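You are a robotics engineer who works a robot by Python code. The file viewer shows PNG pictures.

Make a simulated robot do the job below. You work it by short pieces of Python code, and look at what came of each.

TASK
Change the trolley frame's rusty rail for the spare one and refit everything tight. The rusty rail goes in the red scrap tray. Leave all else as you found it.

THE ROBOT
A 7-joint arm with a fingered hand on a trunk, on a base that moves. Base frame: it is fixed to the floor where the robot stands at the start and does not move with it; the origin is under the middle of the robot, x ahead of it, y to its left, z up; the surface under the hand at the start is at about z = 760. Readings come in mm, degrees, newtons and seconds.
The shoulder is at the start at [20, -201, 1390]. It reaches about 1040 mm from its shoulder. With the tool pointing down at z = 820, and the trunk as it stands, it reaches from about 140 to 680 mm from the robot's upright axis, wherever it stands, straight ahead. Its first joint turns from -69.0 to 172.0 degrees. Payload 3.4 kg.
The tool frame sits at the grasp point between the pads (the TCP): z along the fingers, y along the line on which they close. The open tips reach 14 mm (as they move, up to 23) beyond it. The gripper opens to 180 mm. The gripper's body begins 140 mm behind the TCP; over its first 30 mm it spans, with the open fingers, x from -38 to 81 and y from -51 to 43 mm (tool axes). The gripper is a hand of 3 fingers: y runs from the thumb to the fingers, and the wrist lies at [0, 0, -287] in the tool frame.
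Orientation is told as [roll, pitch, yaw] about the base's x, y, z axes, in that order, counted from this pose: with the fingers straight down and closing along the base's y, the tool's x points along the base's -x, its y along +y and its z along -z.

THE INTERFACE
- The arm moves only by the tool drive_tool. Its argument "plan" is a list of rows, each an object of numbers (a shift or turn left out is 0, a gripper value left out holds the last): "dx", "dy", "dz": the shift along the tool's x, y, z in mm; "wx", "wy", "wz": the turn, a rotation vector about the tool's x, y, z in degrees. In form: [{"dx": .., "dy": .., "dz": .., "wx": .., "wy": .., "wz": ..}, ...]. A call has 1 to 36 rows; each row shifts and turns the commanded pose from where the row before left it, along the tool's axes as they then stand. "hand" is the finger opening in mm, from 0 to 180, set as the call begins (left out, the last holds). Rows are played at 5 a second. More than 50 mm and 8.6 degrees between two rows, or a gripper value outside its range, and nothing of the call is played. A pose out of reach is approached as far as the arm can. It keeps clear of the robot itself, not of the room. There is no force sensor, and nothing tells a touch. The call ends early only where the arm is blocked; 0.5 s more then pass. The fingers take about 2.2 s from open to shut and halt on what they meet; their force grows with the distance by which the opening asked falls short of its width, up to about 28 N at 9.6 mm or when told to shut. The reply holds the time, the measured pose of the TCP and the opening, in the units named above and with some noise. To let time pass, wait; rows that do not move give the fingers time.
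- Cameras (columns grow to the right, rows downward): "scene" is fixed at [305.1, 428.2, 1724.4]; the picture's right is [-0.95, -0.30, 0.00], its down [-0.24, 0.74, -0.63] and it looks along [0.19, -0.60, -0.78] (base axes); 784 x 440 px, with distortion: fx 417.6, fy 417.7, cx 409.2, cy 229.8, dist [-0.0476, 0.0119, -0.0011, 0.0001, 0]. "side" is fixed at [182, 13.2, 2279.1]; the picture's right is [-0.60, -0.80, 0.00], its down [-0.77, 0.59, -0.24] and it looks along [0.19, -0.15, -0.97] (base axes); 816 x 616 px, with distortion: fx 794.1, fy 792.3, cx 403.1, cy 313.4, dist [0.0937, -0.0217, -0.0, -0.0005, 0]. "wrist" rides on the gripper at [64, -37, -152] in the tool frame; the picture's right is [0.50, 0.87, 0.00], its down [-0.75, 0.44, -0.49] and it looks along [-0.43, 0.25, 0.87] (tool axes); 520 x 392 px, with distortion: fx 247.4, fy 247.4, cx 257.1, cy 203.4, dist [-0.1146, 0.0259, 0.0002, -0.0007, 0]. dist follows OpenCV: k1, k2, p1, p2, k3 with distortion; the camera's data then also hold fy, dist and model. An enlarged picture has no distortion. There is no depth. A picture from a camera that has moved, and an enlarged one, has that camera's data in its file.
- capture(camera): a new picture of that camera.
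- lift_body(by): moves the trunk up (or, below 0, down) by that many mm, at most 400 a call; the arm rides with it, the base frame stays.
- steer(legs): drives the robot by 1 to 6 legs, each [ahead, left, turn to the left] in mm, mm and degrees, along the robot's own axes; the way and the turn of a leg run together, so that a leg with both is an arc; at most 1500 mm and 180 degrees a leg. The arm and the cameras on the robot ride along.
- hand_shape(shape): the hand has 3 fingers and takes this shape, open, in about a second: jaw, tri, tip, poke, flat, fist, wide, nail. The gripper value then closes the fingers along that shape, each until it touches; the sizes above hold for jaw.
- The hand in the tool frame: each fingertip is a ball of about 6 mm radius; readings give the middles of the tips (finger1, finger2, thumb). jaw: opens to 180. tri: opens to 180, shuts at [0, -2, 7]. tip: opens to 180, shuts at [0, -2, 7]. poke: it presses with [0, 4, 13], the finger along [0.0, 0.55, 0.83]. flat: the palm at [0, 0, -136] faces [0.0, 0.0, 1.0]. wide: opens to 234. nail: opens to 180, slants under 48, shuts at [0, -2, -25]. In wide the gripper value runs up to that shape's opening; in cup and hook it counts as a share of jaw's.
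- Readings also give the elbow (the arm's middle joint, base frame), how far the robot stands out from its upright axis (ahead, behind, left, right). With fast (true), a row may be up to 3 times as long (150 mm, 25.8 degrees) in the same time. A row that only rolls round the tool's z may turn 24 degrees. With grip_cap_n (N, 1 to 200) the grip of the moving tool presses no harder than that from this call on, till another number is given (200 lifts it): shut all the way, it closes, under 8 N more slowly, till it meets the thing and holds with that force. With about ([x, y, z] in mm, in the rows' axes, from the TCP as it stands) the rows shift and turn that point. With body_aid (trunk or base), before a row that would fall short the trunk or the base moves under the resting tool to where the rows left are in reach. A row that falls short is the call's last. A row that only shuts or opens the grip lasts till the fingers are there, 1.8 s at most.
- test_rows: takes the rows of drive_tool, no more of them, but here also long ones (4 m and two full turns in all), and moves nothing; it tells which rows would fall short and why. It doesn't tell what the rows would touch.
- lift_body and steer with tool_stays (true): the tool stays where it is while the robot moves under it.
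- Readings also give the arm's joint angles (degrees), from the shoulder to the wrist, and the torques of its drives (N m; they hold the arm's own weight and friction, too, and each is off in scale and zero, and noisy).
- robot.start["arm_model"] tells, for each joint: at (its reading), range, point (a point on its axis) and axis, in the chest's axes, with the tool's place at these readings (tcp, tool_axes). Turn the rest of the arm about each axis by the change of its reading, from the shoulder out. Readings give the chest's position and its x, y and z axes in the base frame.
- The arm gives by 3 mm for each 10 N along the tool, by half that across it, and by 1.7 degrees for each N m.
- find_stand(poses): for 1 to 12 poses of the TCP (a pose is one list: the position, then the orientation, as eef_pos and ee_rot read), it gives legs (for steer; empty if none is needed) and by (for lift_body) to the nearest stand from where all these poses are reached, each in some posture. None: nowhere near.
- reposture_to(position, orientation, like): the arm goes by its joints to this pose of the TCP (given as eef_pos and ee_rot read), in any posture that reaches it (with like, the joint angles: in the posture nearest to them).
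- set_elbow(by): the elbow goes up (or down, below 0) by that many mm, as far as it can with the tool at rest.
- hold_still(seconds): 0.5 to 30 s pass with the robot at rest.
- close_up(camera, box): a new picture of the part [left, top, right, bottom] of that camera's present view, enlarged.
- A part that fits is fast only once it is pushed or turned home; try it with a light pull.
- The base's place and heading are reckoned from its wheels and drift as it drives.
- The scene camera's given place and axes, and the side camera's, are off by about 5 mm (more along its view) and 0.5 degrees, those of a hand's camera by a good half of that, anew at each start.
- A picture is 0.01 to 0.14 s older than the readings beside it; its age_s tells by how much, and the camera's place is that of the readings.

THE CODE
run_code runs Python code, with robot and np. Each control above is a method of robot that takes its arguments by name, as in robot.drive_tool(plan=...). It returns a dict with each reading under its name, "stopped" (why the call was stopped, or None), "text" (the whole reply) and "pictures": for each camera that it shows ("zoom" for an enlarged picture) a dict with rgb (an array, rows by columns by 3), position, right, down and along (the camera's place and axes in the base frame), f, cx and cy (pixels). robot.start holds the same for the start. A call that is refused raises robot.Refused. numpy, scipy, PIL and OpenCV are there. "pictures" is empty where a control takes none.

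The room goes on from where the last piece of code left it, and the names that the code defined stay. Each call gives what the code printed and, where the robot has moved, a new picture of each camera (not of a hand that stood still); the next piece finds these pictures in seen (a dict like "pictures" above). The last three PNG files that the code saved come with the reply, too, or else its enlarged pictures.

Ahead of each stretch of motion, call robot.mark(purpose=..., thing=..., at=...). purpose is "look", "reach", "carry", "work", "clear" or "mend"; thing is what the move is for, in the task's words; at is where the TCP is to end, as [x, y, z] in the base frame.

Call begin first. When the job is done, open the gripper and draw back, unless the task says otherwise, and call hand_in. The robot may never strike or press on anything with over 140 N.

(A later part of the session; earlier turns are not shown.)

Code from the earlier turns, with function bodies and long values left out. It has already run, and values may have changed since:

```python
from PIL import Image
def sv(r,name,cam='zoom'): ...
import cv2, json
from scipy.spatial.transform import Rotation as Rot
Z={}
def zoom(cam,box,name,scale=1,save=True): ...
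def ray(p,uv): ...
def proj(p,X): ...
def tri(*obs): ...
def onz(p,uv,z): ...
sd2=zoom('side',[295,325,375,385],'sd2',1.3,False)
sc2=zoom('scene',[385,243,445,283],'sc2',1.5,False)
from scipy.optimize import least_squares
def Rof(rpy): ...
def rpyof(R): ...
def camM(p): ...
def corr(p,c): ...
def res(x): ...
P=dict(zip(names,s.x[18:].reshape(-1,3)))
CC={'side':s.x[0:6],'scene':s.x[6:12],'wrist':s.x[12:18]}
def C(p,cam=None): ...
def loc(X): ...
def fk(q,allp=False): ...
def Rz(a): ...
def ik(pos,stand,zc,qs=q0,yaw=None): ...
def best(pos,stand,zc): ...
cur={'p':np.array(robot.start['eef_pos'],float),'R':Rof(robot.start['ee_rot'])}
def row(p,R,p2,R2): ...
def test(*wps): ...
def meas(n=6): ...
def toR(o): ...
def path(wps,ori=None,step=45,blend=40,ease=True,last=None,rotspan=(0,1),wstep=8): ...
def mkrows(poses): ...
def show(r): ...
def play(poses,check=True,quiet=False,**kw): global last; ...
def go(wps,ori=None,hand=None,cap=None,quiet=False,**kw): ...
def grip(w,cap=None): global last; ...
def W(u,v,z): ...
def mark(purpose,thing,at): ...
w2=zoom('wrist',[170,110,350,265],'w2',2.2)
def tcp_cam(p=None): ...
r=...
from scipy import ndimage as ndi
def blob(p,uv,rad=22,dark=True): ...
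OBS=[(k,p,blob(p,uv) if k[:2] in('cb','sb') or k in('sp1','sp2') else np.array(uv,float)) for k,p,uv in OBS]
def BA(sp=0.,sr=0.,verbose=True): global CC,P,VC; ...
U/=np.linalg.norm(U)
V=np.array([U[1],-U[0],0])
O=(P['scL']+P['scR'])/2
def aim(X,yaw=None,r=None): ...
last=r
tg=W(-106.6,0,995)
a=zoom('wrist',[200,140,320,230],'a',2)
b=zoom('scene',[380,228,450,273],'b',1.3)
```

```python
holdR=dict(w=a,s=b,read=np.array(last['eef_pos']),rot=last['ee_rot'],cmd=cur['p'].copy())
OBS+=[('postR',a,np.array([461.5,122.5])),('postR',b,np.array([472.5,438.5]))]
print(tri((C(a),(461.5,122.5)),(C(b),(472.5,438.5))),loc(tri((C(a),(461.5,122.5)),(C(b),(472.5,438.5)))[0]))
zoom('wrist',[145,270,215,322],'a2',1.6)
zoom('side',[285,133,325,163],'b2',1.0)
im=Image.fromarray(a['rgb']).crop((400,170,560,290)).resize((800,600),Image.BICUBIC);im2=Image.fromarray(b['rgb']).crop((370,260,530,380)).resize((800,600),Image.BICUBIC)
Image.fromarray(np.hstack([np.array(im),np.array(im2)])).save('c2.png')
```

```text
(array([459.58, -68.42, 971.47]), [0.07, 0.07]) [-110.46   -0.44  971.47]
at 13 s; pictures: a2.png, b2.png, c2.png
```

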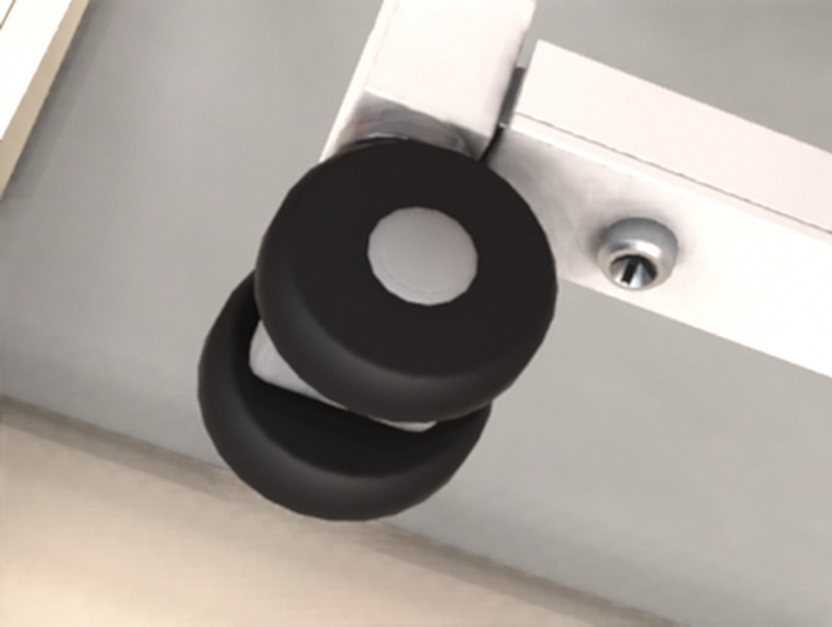

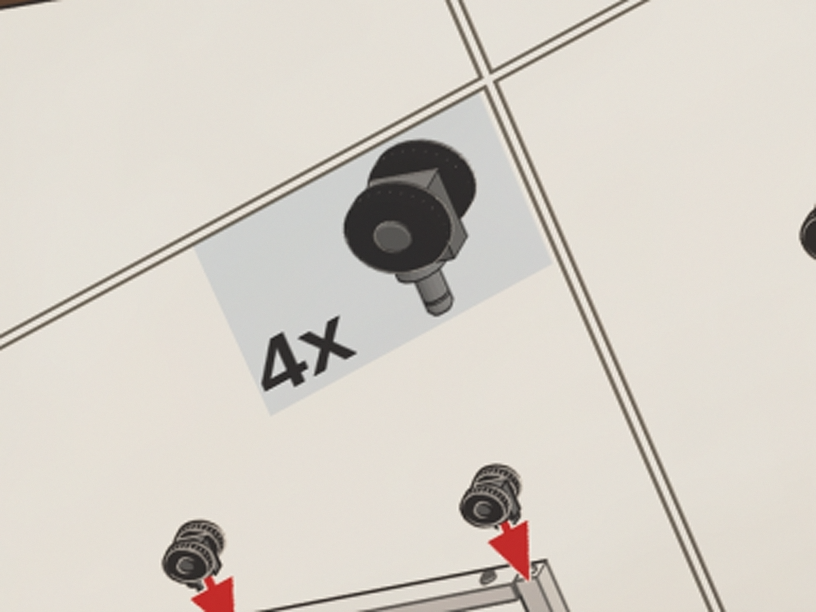

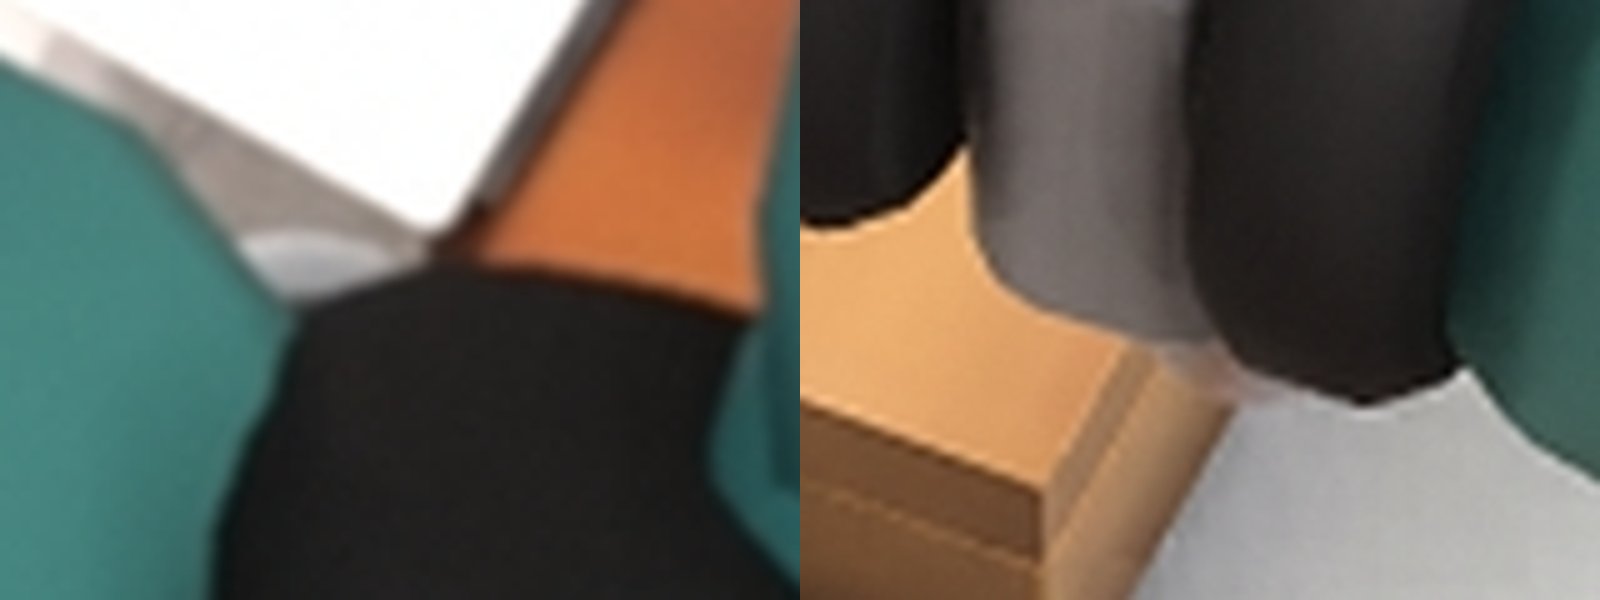

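```python
def rays(p,uv):
    uv=np.asarray(uv,float);x=(uv[:,0]-p['cx'])/p['f'];y=(uv[:,1]-p['cy'])/p['f']
    d=np.c_[x,y,np.ones(len(x))]@camM(p).T;return np.array(p['position']),d/np.linalg.norm(d,axis=1)[:,None]
def sd_cyl(r,h,R,H,rho):
    a=r-(R-rho);b=np.abs(h)-(H-rho);return np.minimum(np.maximum(a,b),0)+np.hypot(np.maximum(a,0),np.maximum(b,0))-rho
def sd_box(X,Hh,rho):
    q=np.abs(X)-(np.array(Hh)-rho);return np.linalg.norm(np.maximum(q,0),axis=-1)+np.minimum(q.max(-1),0)-rho
# caster frame: origin wheel centre, x axle, y toward the rail, z up
SH=np.array([16,9,4.5,3,11,4.5,7,-1,1.2,6,14.])  # R,b,H,rho, body half length, half width, top, yoff, rho, hub r, hub x
def parts(X,sh):
    R,b,H,rho,bl,bw,bt,yo,br,hr,hx=sh;r=np.hypot(X[...,1],X[...,2])
    return [sd_cyl(r,X[...,0]-b,R,H,rho),sd_cyl(r,X[...,0]+b,R,H,rho),sd_box(X-[0,yo,(bt-21)/2],[bw,bl,(bt+21)/2],br),sd_cyl(r,np.abs(X[...,0])-(hx-.3),hr,.3,.1)]
TS=np.linspace(-28,28,113)
def sil(o,d,pos,R,sh):
    t=((pos-o)@d.T)[:,None]+TS;X=(o+t[...,None]*d[:,None,:]-pos)@R
    m=np.array([a.min(1) for a in parts(X,sh)]);return m[np.abs(m).argmin(0),np.arange(m.shape[1])]
def blackpts(p,center,rmm=30,n=160,thr=70):
    im=cv2.GaussianBlur(p['rgb'],(0,0),1.2).astype(int);m=(im.max(2)<thr)&(im.max(2)-im.min(2)<18)
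    c=proj(p,center);rad=rmm*p['f']/np.linalg.norm(center-p['position']);yy,xx=np.indices(m.shape);m&=np.hypot(xx-c[0],yy-c[1])<rad
    k=max(3,int(rad/rmm*.8));m=cv2.morphologyEx(m.astype(np.uint8),cv2.MORPH_OPEN,np.ones((k,k),np.uint8));m=ndi.binary_fill_holes(m)
    cs,_=cv2.findContours(m.astype(np.uint8),cv2.RETR_LIST,cv2.CHAIN_APPROX_NONE);cs=[c[:,0] for c in cs if cv2.contourArea(c)>(rad/rmm*6)**2]
    q=np.vstack(cs).astype(float);return q[np.linspace(0,len(q)-1,n).astype(int)]
def draw_caster(p,pos,R,sh,q=None,stem=True):
    im=p['rgb'].copy();c=proj(p,pos);rad=int(45*p['f']/np.linalg.norm(pos-p['position']));h,w=im.shape[:2]
    x0,x1,y0,y1=max(0,int(c[0])-rad),min(w,int(c[0])+rad),max(0,int(c[1])-rad),min(h,int(c[1])+rad)
    st=max(2,rad//70);xx,yy=np.meshgrid(np.arange(x0,x1,st),np.arange(y0,y1,st));o,d=rays(p,np.c_[xx.ravel(),yy.ravel()])
    t=((pos-o)@d.T)[:,None]+np.linspace(-25,45,71);X=(o+t[...,None]*d[:,None,:]-pos)@R
    import matplotlib;matplotlib.use('Agg');import matplotlib.pyplot as plt
    ps=parts(X,sh)+[sd_cyl(np.hypot(X[...,0],X[...,1]+4),X[...,2]+23.3+STEM/2,4,STEM/2,1.2)]
    for a,col in zip(ps,[(255,0,0),(255,0,0),(255,255,0),(0,255,0),(255,0,255)]):
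        f=cv2.resize(a.min(1).reshape(xx.shape).astype(np.float32),None,fx=st,fy=st,interpolation=cv2.INTER_LINEAR)
        cs,_=cv2.findContours((f<0).astype(np.uint8),cv2.RETR_LIST,cv2.CHAIN_APPROX_NONE);cv2.drawContours(im,[c+[x0-(st-1)//2,y0-(st-1)//2] for c in cs],-1,col,1)
    if q is not None:
        for u in q: cv2.circle(im,(int(u[0]),int(u[1])),1,(0,255,255),-1)
    return cv2.resize(im[y0:y1,x0:x1],None,fx=700/(y1-y0),fy=700/(y1-y0),interpolation=cv2.INTER_AREA if y1-y0>700 else cv2.INTER_CUBIC)
import types,sys
try: import matplotlib
except Exception as e:
    print('no mpl');m=types.ModuleType('matplotlib');m.use=lambda x:0;sys.modules['matplotlib']=m;m.pyplot=types.ModuleType('matplotlib.pyplot');sys.modules['matplotlib.pyplot']=m.pyplot
STEM=14
RF=np.array([V,U,[0,0,1]]).T
pc=W(-106.3,0,994.8);data=[]
for p in (sd2,sc2,w2):
    q=blackpts(C(p),pc,24);data.append((C(p),q,rays(C(p),q)))
def f(x): return np.concatenate([sil(o,d,x[:3],RF@Rz(x[3]),x[4:]) for p,q,(o,d) in data]+[(x[4:]-SH)*.05])
s=least_squares(f,np.r_[pc,0,SH],loss='cauchy',f_scale=.3);print(loc(s.x[:3]),s.x[3],s.x[4:],np.median(np.abs(s.fun)));SH2=s.x[4:]
Image.fromarray(np.hstack([draw_caster(p,s.x[:3],RF@Rz(s.x[3]),SH2,q) for p,q,_ in data])).save('a.png')
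```

```text
no mpl
[-105.79   -0.2   994.78] -0.32840934194028426 [15.69  9.01  4.65  3.91 10.48  3.64  8.48 -1.59 -0.79  9.61 13.95] 0.1562590114187906
at 13 s; pictures: none, as the robot has not moved
```

View /workdir/runs/start0/a.png

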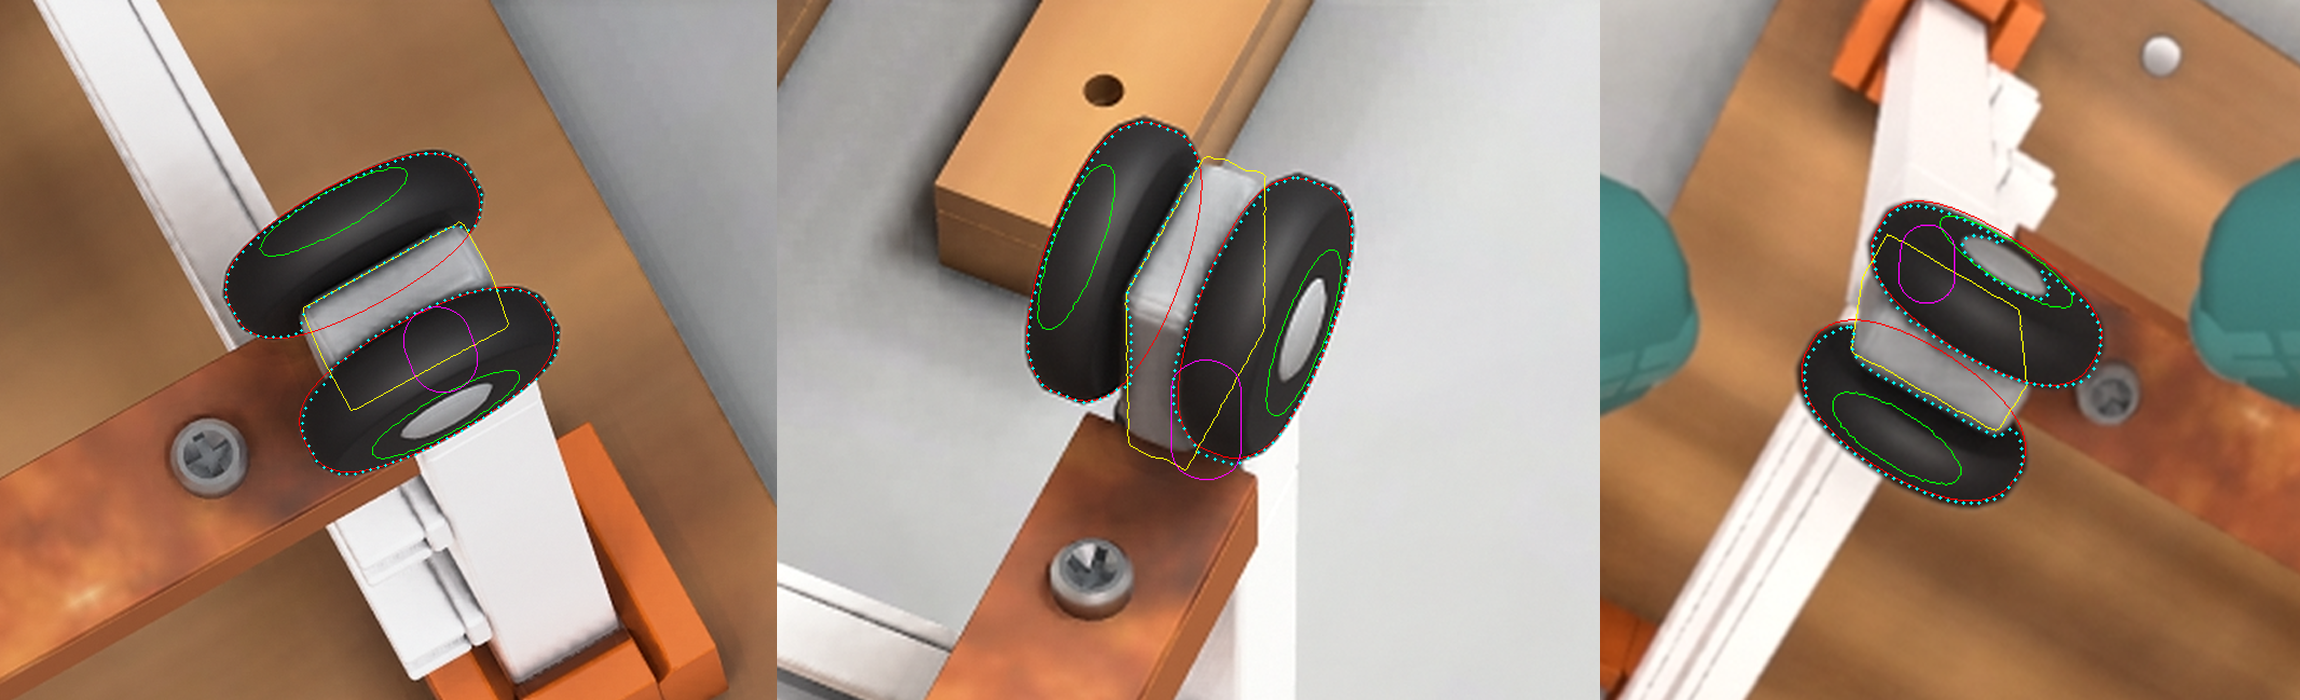

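```python
def f(x): return np.concatenate([sil(o,d,x[:3],RF@Rz(x[3]),np.r_[x[4:12],1.5,6,14]) for p,q,(o,d) in data]+[(x[4:12]-[15.7,9,4.65,3.9,11,4.4,7.8,-1.5])*.3])
s=least_squares(f,np.r_[pc,0,15.7,9,4.65,3.9,11,4.4,7.8,-1.5],loss='cauchy',f_scale=.3);SH2=np.r_[s.x[4:12],1.5,6,14];print(loc(s.x[:3]),SH2)
def stem_sd(X,L): return sd_cyl(np.hypot(X[...,0],X[...,1]+4.5),X[...,2]+23.3+L/2,4,L/2,1.5)
def fit_caster(pics,pos0,R0_,tips=(),name='fit.png',L=None,rmm=24):
    data=[]
    for p in pics:
        q=blackpts(p,pos0,rmm);data.append((p,q,rays(p,q)))
    tr=[rays(p,uv) for p,uv in tips]
    def f(x):
        R=R0_@Rot.from_rotvec(np.radians(x[3:6])).as_matrix();r=[sil(o,d,x[:3],R,SH2) for p,q,(o,d) in data]
        for o,d in tr:
            t=((x[:3]-o)@d.T)[:,None]+np.linspace(0,60,241);r.append(2*stem_sd((o+t[...,None]*d[:,None,:]-x[:3])@R,x[6]).min(1))
        return np.concatenate(r+[[(x[6]-STEM)*(L or .05)]])
    best=None
    for tilt in (-12,0,12):
        x=np.r_[pos0,tilt,0,0,STEM]
        for fs in (1.5,.3): s=least_squares(f,x,loss='cauchy',f_scale=fs);x=s.x
        if best is None or s.cost<best.cost:best=s
    x=best.x;R=R0_@Rot.from_rotvec(np.radians(x[3:6])).as_matrix();tip=x[:3]+R@[0,-4.5,-23.3-x[6]]
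    print('centre',x[:3],'rot',x[3:6],'stem',x[6],'tip',tip,'axis',R[:,2],'cost',round(best.cost,2),np.median(np.abs(best.fun)))
    ims=[draw_caster(p,x[:3],R,SH2,q) for p,q,_ in data];Image.fromarray(np.hstack([cv2.resize(i,(600,600)) for i in ims])).save(name)
    return x[:3],R,tip
wp,sp_=C(holdR['w']),C(holdR['s'])
tw=np.array([(240,246),(275,232),(310,228),(350,234),(400,252)])/5+[400,170];ts=np.array([(360,358),(385,385),(420,402),(470,407)])/5+[370,260]
fit_caster([wp,sp_],np.array([462,-58,1044.]),RF)
cp,cR,tip=fit_caster([wp,sp_],np.array([462,-58,1044.]),RF,[(wp,tw),(sp_,ts)],name='fit2.png')
```

```text
[-105.8    -0.31  994.68] [15.71  8.88  4.56  3.71 11.35  3.2  11.86 -1.67  1.5   6.   14.  ]
centre [ 460.99  -58.91 1044.19] rot [-11.58  -3.27   2.85] stem 14.0 tip [ 461.94  -70.97 1008.62] axis [-0.04  0.21  0.98] cost 10.8 0.21571354612399674
centre [ 460.89  -58.88 1044.22] rot [-6.64 -2.54  2.7 ] stem 17.15401371004314 tip [ 461.8   -68.17 1004.6 ] axis [-0.03  0.12  0.99] cost 11.43 0.21886503120661138
at 13 s; pictures: fit.png, fit2.png
```

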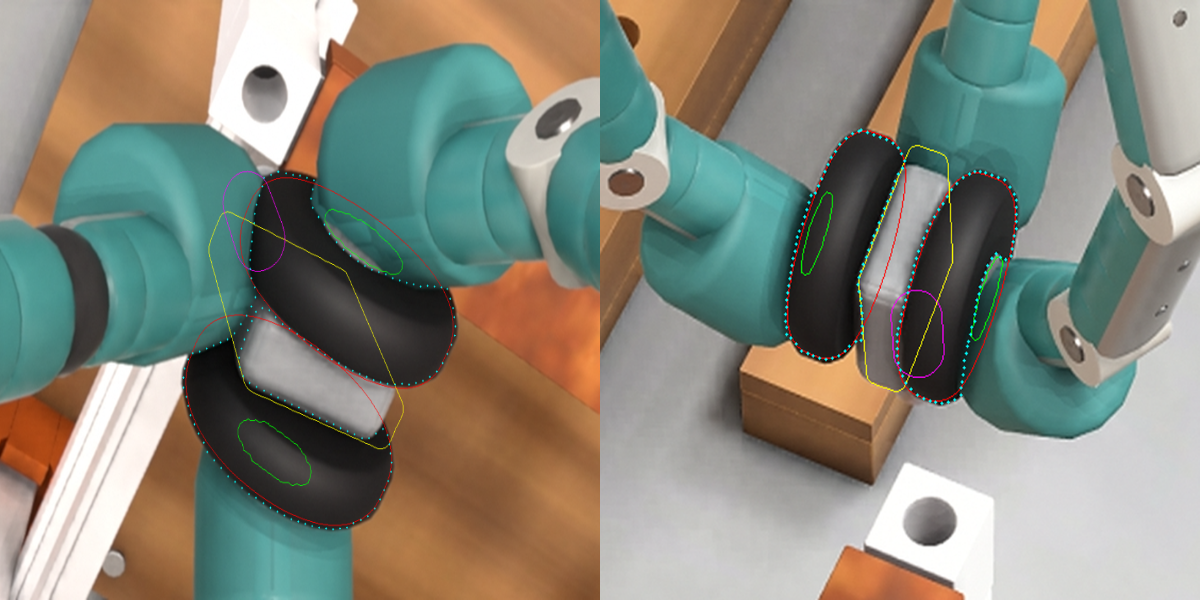

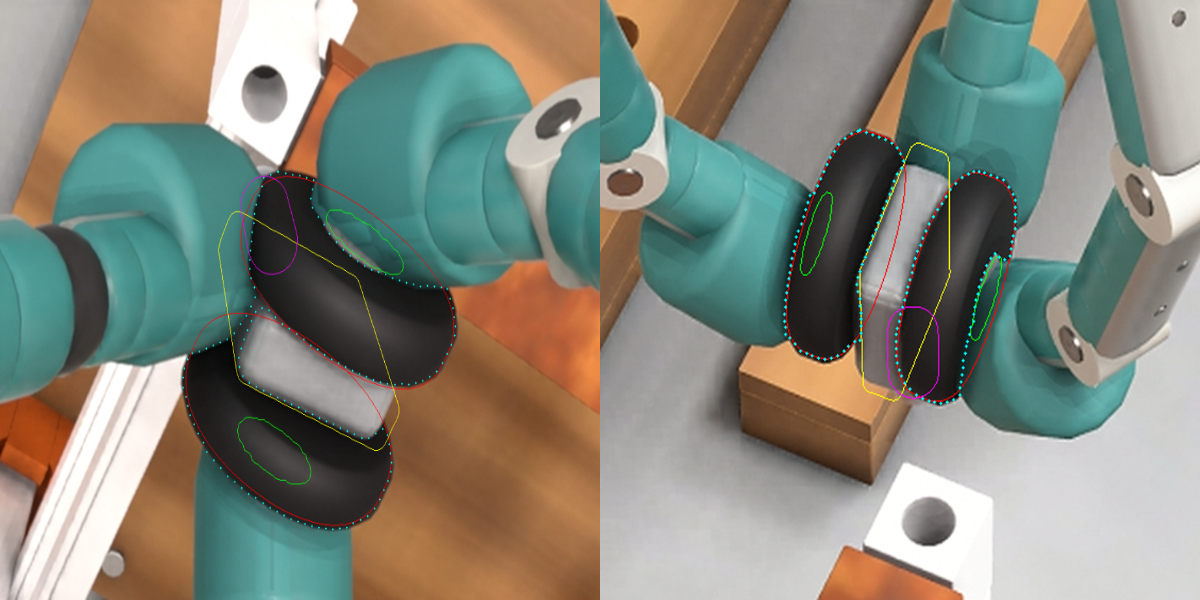

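```python
bodyobs=[(C(sd2),[(457,293),(470,330),(500,260),(560,228),(600,208),(615,222),(630,255)]),(C(sc2),[(535,140),(560,143),(578,151),(500,195),(470,250),(467,300),(468,355),(485,373),(515,380)]),(C(w2),[(476,290),(474,308),(520,336),(570,362),(588,367),(600,350),(608,334)])]
br=[rays(p,q) for p,q in bodyobs]
def bodysd(o,d,pos,R,b):
    t=((pos-o)@d.T)[:,None]+TS;X=(o+t[...,None]*d[:,None,:]-pos)@R
    return sd_box(X-[0,b[3],(b[2]+b[5])/2],[b[1],b[0],(b[2]-b[5])/2],b[4]).min(1)
pos_=s.x[:3].copy()
s2=least_squares(lambda b:np.concatenate([bodysd(o,d,pos_,RF,b) for o,d in br]+[(b-[11,4.5,7.5,-1.5,1.5,-21])*.05]),[11,4.5,7.5,-1.5,1.5,-21],loss='soft_l1',f_scale=.2);print(s2.x,np.abs(s2.fun).max())
BB=s2.x
def parts(X,sh):
    R,b,H,rho=sh[:4];r=np.hypot(X[...,1],X[...,2])
    return [sd_cyl(r,X[...,0]-b,R,H,rho),sd_cyl(r,X[...,0]+b,R,H,rho),sd_box(X-[0,BB[3],(BB[2]+BB[5])/2],[BB[1],BB[0],(BB[2]-BB[5])/2],BB[4]),sd_cyl(r,np.abs(X[...,0])-13.7,6,.3,.1)]
def fit_caster(pics,pos0,R0_,tips=(),body=(),name='fit.png',L=None,rmm=24):
    data=[]
    for p in pics:
        q=blackpts(p,pos0,rmm);data.append((p,q,rays(p,q)))
    tr=[rays(p,uv) for p,uv in tips];br=[rays(p,uv) for p,uv in body]
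    def f(x):
        R=R0_@Rot.from_rotvec(np.radians(x[3:6])).as_matrix();r=[sil(o,d,x[:3],R,SH2) for p,q,(o,d) in data]
        for o,d in tr:
            t=((x[:3]-o)@d.T)[:,None]+np.linspace(0,60,241);r.append(2*stem_sd((o+t[...,None]*d[:,None,:]-x[:3])@R,x[6]).min(1))
        r+=[2*bodysd(o,d,x[:3],R,BB) for o,d in br]
        return np.concatenate(r+[[(x[6]-STEM)*(L or .05)]])
    best=None
    for tilt in (-10,0,10):
        x=np.r_[pos0,tilt,0,0,STEM]
        for fs in (1.5,.3): s=least_squares(f,x,loss='cauchy',f_scale=fs);x=s.x
        if best is None or s.cost<best.cost:best=s
    x=best.x;R=R0_@Rot.from_rotvec(np.radians(x[3:6])).as_matrix();tip=x[:3]+R@[0,-4.5,-23.3-x[6]]
    print('centre',x[:3],'rot',x[3:6],'stem',x[6],'tip',tip,'axis',R[:,2],'cost',round(best.cost,2),np.median(np.abs(best.fun)))
    ims=[draw_caster(p,x[:3],R,SH2,q) for p,q,_ in data];Image.fromarray(np.hstack([cv2.resize(i,(600,600)) for i in ims])).save(name)
    return x[:3],R,tip
bo=[(wp,[(409,450),(416,485),(440,507),(540,543),(635,573),(660,560),(683,515)]),(sp_,[(455,140),(485,148),(430,185),(405,240),(404,290),(412,318),(440,328)])]
fit_caster([wp,sp_],np.array([462,-58,1044.]),RF,[],bo)
cp,cR,tip=fit_caster([wp,sp_],np.array([462,-58,1044.]),RF,[(wp,tw),(sp_,ts)],bo,name='fit2.png')
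```

```text
[ 10.74   4.23   8.35  -1.1    1.64 -17.92] 0.6036453189225242
centre [ 461.02  -58.9  1044.2 ] rot [-7.11 -3.1   3.17] stem 14.0 tip [ 462.21  -68.14 1007.8 ] axis [-0.04  0.13  0.99] cost 11.53 0.2279987233678156
centre [ 460.88  -58.89 1044.28] rot [-6.43 -2.27  2.91] stem 16.925694138846346 tip [ 461.64  -67.99 1004.85] axis [-0.03  0.12  0.99] cost 11.95 0.21911974321830585
at 13 s; pictures: fit.png, fit2.png
```

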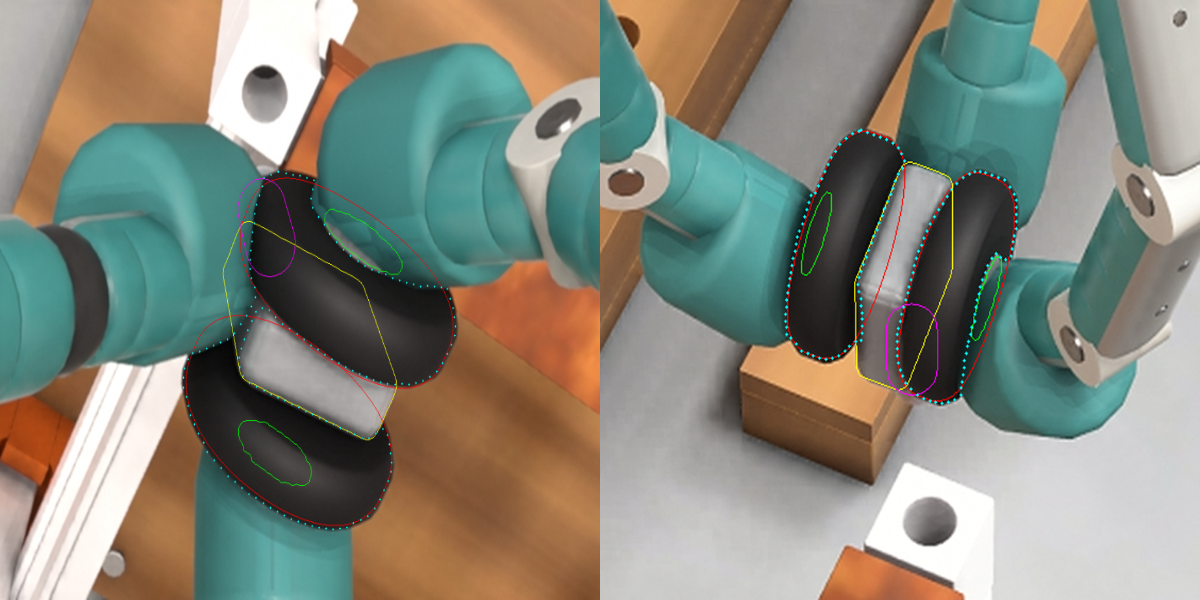

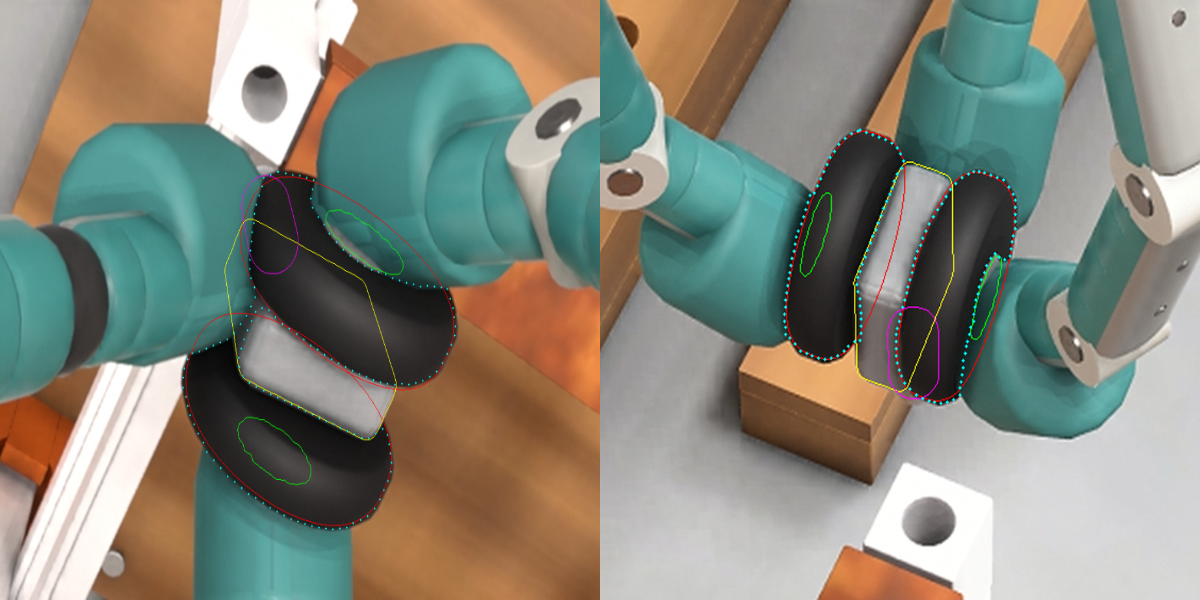

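```python
STEM=16.8
def inhand(pos,R):
    t,Rt=tcp_cam();return Rt.T@(pos-t),Rt.T@R
def cmd_for(ih,pos,R,corr_rot=True):
    """commanded TCP pose that puts the held frame ih at (pos,R), with the present offset between command and camera pose"""
    t,Rt=tcp_cam();Rw=R@ih[1].T;tw=pos-Rw@ih[0]
    return tw+(cur['p']-t),(Rw@Rt.T@cur['R'] if corr_rot else Rw)
ihR=inhand(tip,cR);print(ihR[0])
p,R=cmd_for(ihR,P['cb3']+[0,0,12],RF);print(p,rpyof(R))
mark('carry','right caster to the caster block',p-[0,0,28])
go([[505,-215,1030],p+[0,0,70],p],R,blend=[90,50])
t,Rt=tcp_cam();print('tip',t+Rt@ihR[0]-P['cb3'],(Rt@ihR[1])[:,2],last['fingertips'])
def zat(cam,X,mm,name,scale=1.3,save=True):
    p=C(robot.capture(camera=cam)['pictures'][cam],cam);c=proj(p,X);h=mm*p['f']/((np.array(X)-p['position'])@p['along']);H,Wd=p['rgb'].shape[:2];a=H/Wd
    box=[c[0]-h,c[1]-h*a,c[0]+h,c[1]+h*a];box=[max(0,box[0]),max(0,box[1]),min(Wd,box[2]),min(H,box[3])]
    return C(zoom(cam,box,name,scale,save))
a=zat('wrist',t+[0,0,-15],46,'a',2);b=zat('scene',t+[0,0,-20],80,'b')
```

```text
[-2.86 -3.28 41.57]
[ 586.59 -340.39  842.88] [  6.36   2.46 -10.47]
t 16.0 pos [ 585.3 -337.9  842.1] d [-1.29  2.49 -0.78] rot [6.3, 2.2, -10.5] w 10.1 stop None
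   q [59.0, 49.7, -81.2, 82.9, 77.7, -70.0, -46.8] tq [14.25, 9.42, 9.24, 2.06, -1.02, 0.1, 0.01] chest [3.7, -6.8, 1389.4]
tip [-0.54 -0.47 10.08] [-0.    0.01  1.  ] [[-8.5, 19.2, 1.6], [-3.4, -18.4, -1.7], [0.2, 3.2, 0.2]]
at 16 s; pictures: scene, wrist, side, a.png, b.png
```

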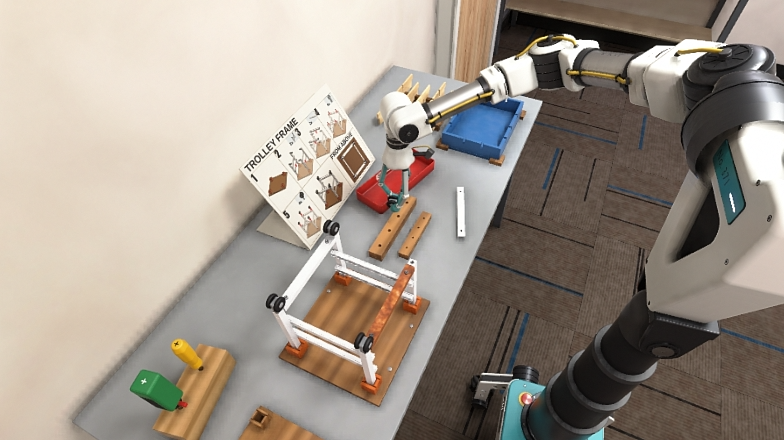

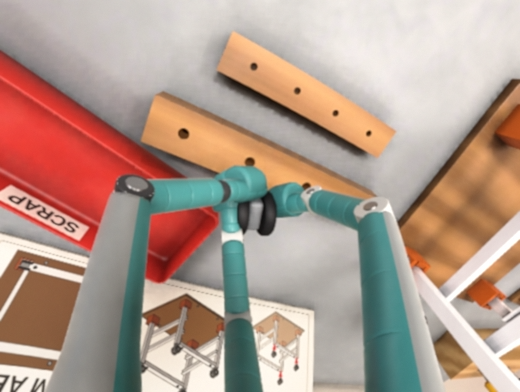

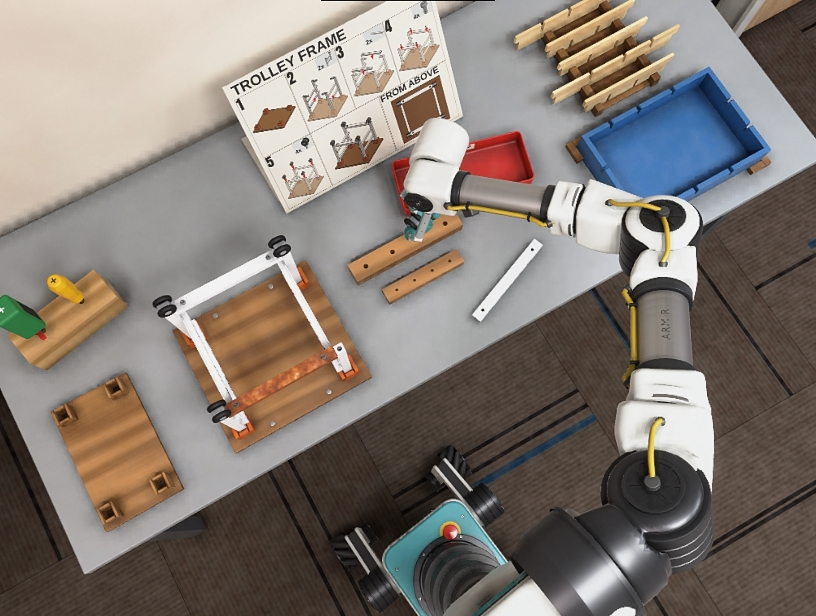

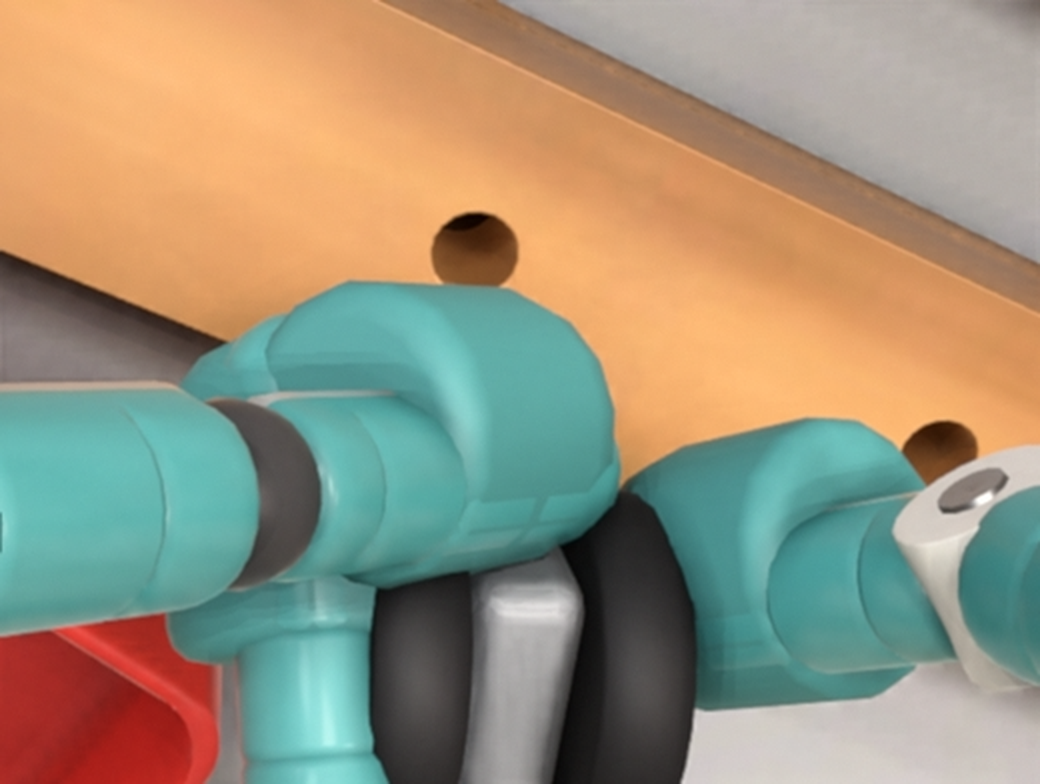

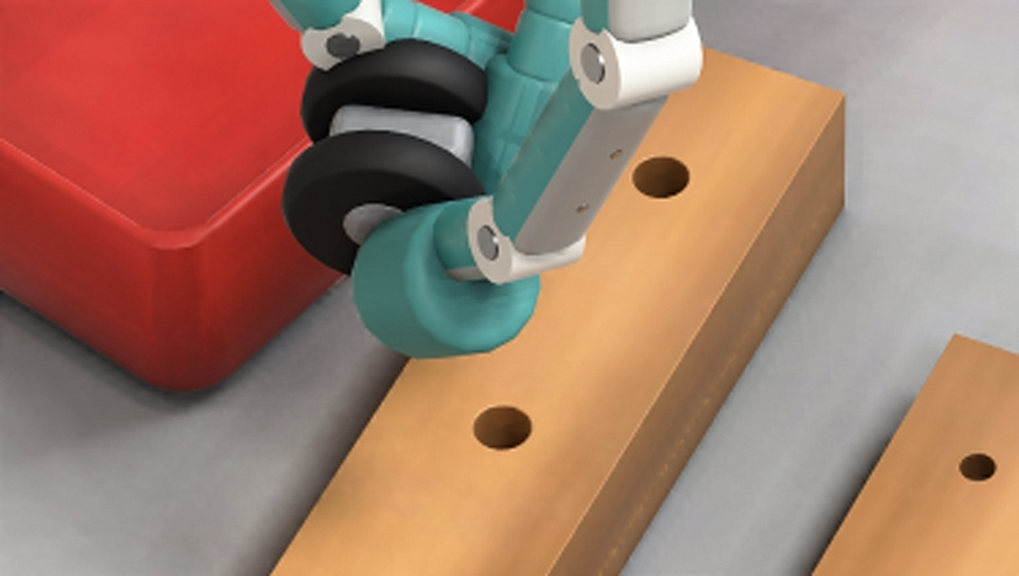

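```python
c0=t+Rt@[-15,3,0]
a=zat('wrist',c0+[0,0,-5],46,'a',2);b=zat('scene',c0+[0,0,-10],70,'b');c=zat('side',c0+[0,0,-10],70,'c')
```

```text
at 16 s; pictures: a.png, b.png, c.png
```

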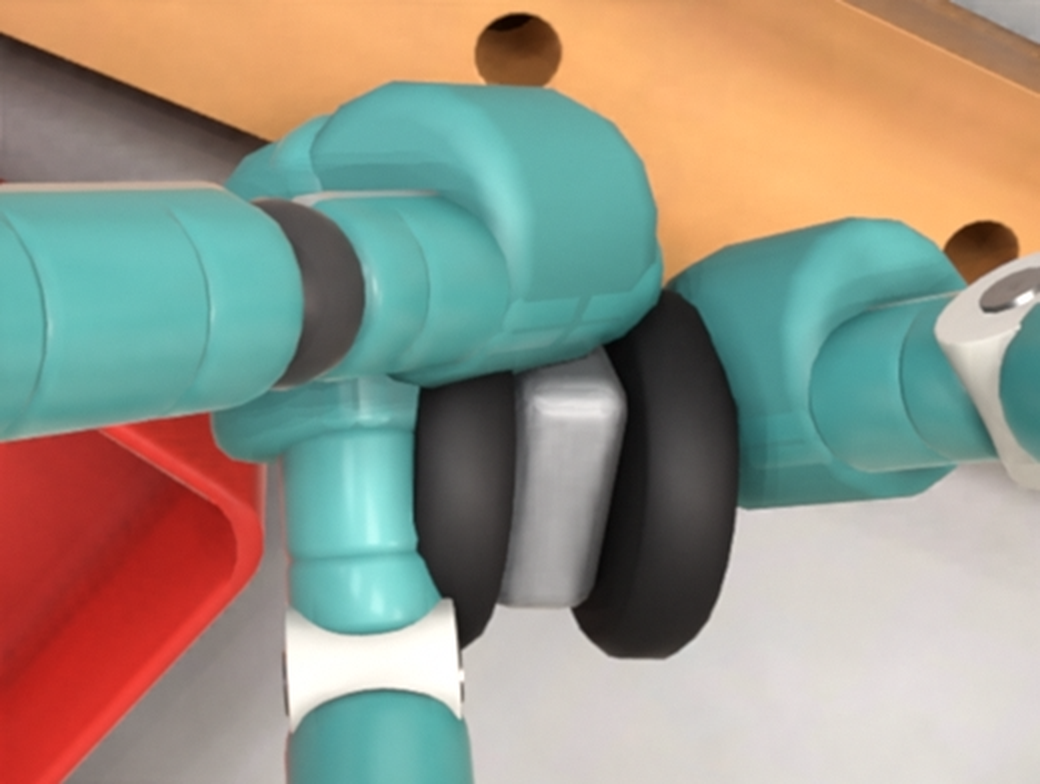

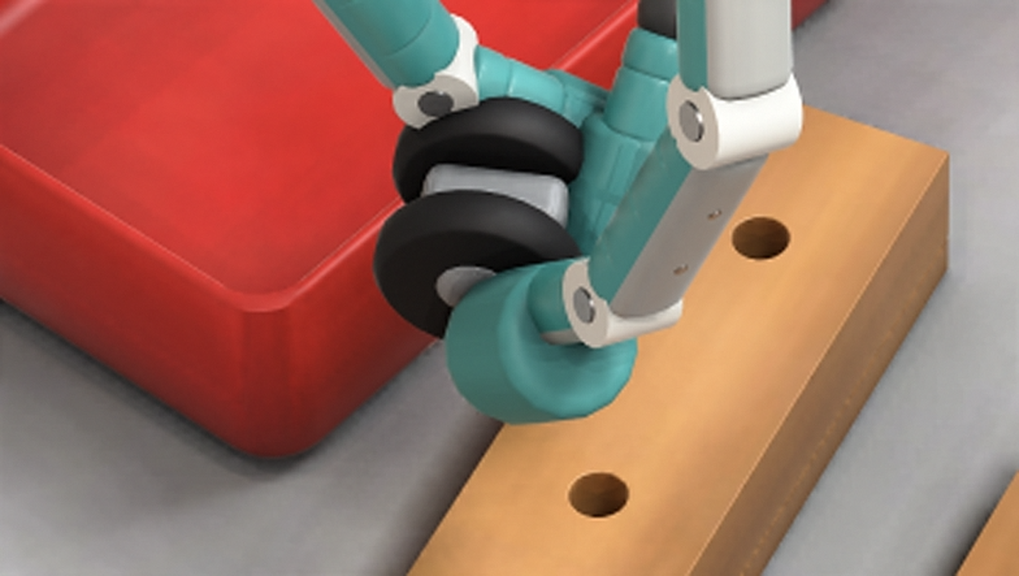

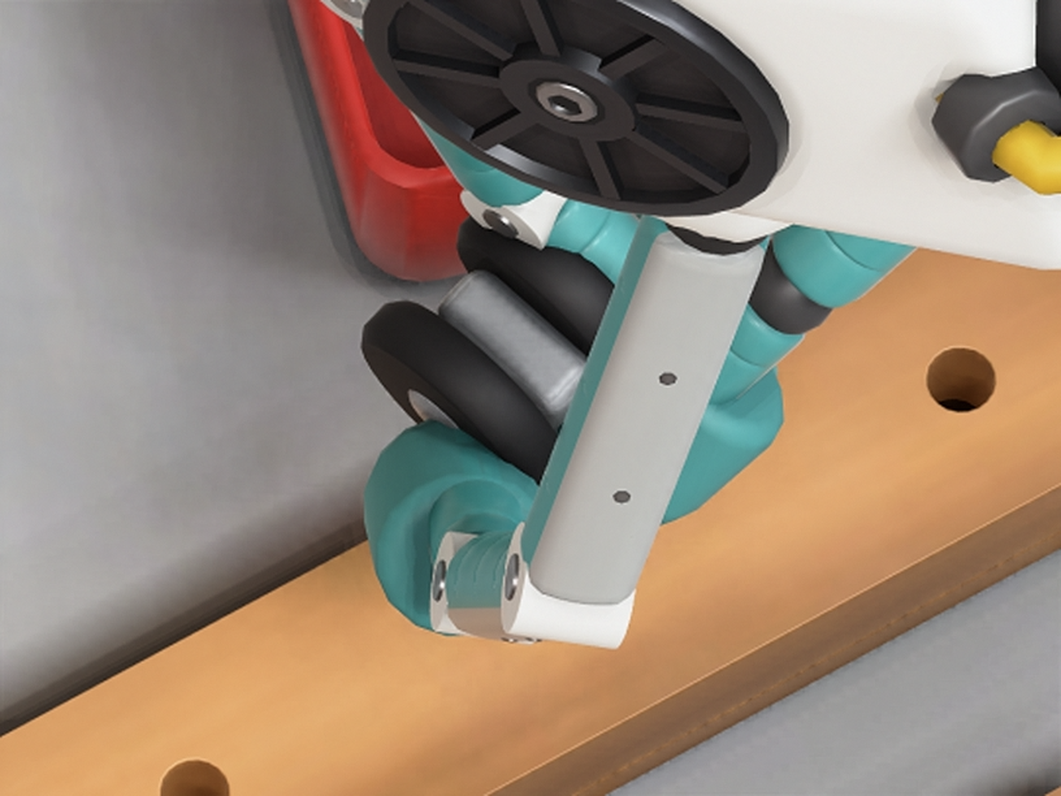

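```python
bo=[(a,[(605,350),(625,395),(622,430),(605,520),(588,595),(560,607),(515,606),(500,598)]),(b,[(422,190),(432,167),(470,167),(560,178),(569,195),(568,225)]),(c,[(440,305),(458,283),(478,270),(530,305),(580,352)])]
g0=tri((a,(565,500)),(b,(490,190)),(c,(520,340)));print(g0)
cp,cR,tip=fit_caster([a,b,c],g0[0]-[0,0,8],RF@Rz(-75)@Rot.from_euler('x',-10,degrees=True).as_matrix(),[],bo,rmm=23)
print('hole',tri((a,(518,50)),(c,(0,0)))[0]*0+onz(a,(518,50),789.6),P['cb3'], onz(c,(961,380),789.6),onz(b,(760.5,238),789.6),P['cb4'])
```

```text
(array([ 599.57, -336.21,  853.78]), [1.06, 1.1, 0.08])
centre [ 601.05 -336.27  845.66] rot [ 7.14 -1.7   1.78] stem 16.8 tip [ 594.8  -338.37  805.85] axis [0.05 0.03 1.  ] cost 31.92 0.36760708142785536
hole [ 583.66 -339.13  789.6 ] [ 585.51 -336.87  789.65] [ 577.53 -396.52  789.6 ] [ 577.48 -395.92  789.6 ] [ 577.66 -396.34  789.66]
at 16 s; pictures: fit.png
```

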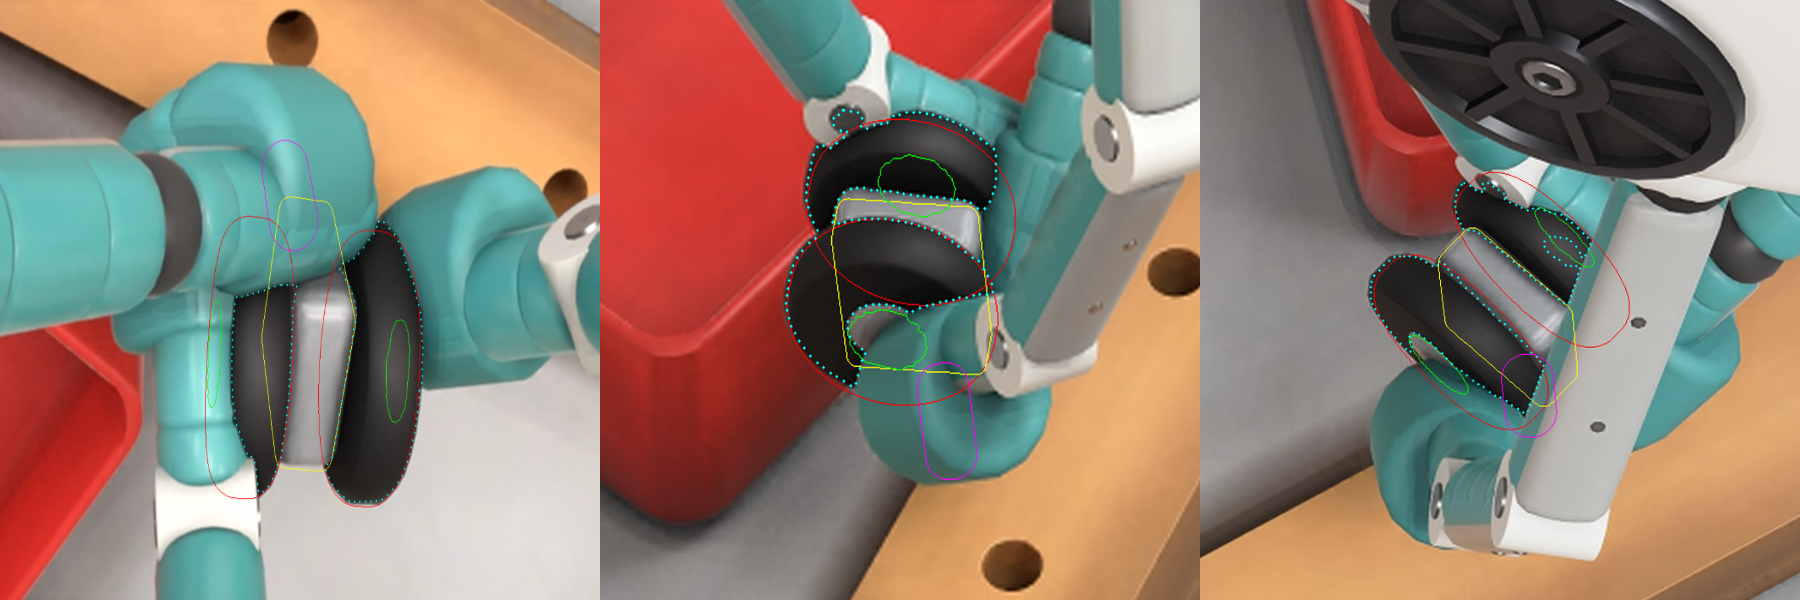

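```python
def wrist_obs(keys,mm=None):
    out=[];full=C(robot.capture(camera='wrist')['pictures']['wrist'],'wrist')
    for k in keys:
        c=proj(full,P[k]);box=[c[0]-44,c[1]-33,c[0]+44,c[1]+33]
        dx=max(0,-box[0])-max(0,box[2]-520);dy=max(0,-box[1])-max(0,box[3]-392);box=[box[0]+dx,box[1]+dy,box[2]+dx,box[3]+dy]
        p=zoom('wrist',box,'tmp',1,False);out.append((k,p,proj(C(p),P[k])))
    return out
def ellipse(p,uv,rmm,X,bright=False,ret=False):
    """centre of a round hole: edge points along rays, robust ellipse fit"""
    g=cv2.GaussianBlur(p['rgb'].astype(np.float32).mean(2),(0,0),1.0);r=rmm*p['f']/((X-p['position'])@p['along']);c=np.array(uv,float)
    w=int(3*r);x0,y0=max(0,int(c[0])-w),max(0,int(c[1])-w);sub=g[y0:int(c[1])+w,x0:int(c[0])+w]
    dog=cv2.GaussianBlur(sub,(0,0),r*.55)-cv2.GaussianBlur(sub,(0,0),r*1.3);yy,xx=np.indices(sub.shape);dog[np.hypot(xx+x0-c[0],yy+y0-c[1])>1.6*r]=0
    iy,ix=np.unravel_index((-dog if bright else dog).argmin(),dog.shape);c=np.array([ix+x0,iy+y0],float)
    th=np.linspace(0,2*np.pi,48,endpoint=False);D=np.c_[np.cos(th),np.sin(th)]
    for it in range(3):
        rr=np.arange(.45*r,1.6*r,.25);Q=c+rr[None,:,None]*D[:,None,:];v=ndi.map_coordinates(g,[Q[...,1],Q[...,0]],order=1,mode='nearest');dv=np.gradient(v,axis=1)*(-1 if bright else 1)
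        E=c+rr[dv.argmax(1)][:,None]*D
        def f(x):
            q=E-x[:2];return np.hypot(x[2]*q[:,0]+x[3]*q[:,1],x[3]*q[:,0]+x[4]*q[:,1])-r
        s=least_squares(f,[c[0],c[1],1,0,1],loss='cauchy',f_scale=.5);c=s.x[:2]
    return (c,np.median(np.abs(s.fun)),E) if ret else c
RAD={'cb':4.5,'sb':3,'sp':3,'po':4.5}
def register(keys,extra=(),sp=2.,sr=.4):
    ob=[(k,p,ellipse(C(p),uv,RAD[k[:2]],P[k])) for k,p,uv in wrist_obs(keys)]+list(extra)
    def f(c): return np.concatenate([(proj(corr(p,CC['wrist']+c),P[k])-uv)/p['f']*np.linalg.norm(P[k]-p['position'])/.15 for k,p,uv in ob]+[c/([sp]*3+[sr]*3)])
    s=least_squares(f,np.zeros(6),loss='soft_l1');print('reg',s.x,'res mm',(s.fun[:-6]*.15).round(2));return s.x,ob
dc,ob=register(['cb4','sb1','sb2','sb3','sb4'],[('cb3',Z['a'],np.array([518,49.5]))])
OBS+=ob
a2=corr(Z['a'],CC['wrist']+dc)
def tcp_reg(dc):
    p=robot.capture(camera='wrist')['pictures']['wrist'];q=corr(p,dc);return tcp_cam(q)
t,Rt=tcp_reg(dc);print(t,rpyof(Rt),'cam',tcp_cam()[0],rpyof(tcp_cam()[1]))
bo[0]=(a2,bo[0][1])
cp,cR,tip=fit_caster([a2,b,c],cp,RF@Rz(-75),[],bo,rmm=23)
```

```text
reg [ 1.39  1.29 -0.79 -0.2   0.06 -0.04] res mm [ 0.04 -0.06  0.   -0.05 -0.04  0.01  0.05 -0.02  0.   -0.02 -0.04  0.42]
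[ 584.24 -336.6   843.25] [  6.29   2.05 -10.54] cam [ 583.53 -338.3   841.49] [  6.16   2.21 -10.58]
centre [ 600.45 -335.11  848.35] rot [-0.34 -1.69  2.21] stem 16.8 tip [ 595.96 -337.08  808.3 ] axis [0.   0.03 1.  ] cost 28.93 0.2761964013807716
at 16 s; pictures: fit.png
```

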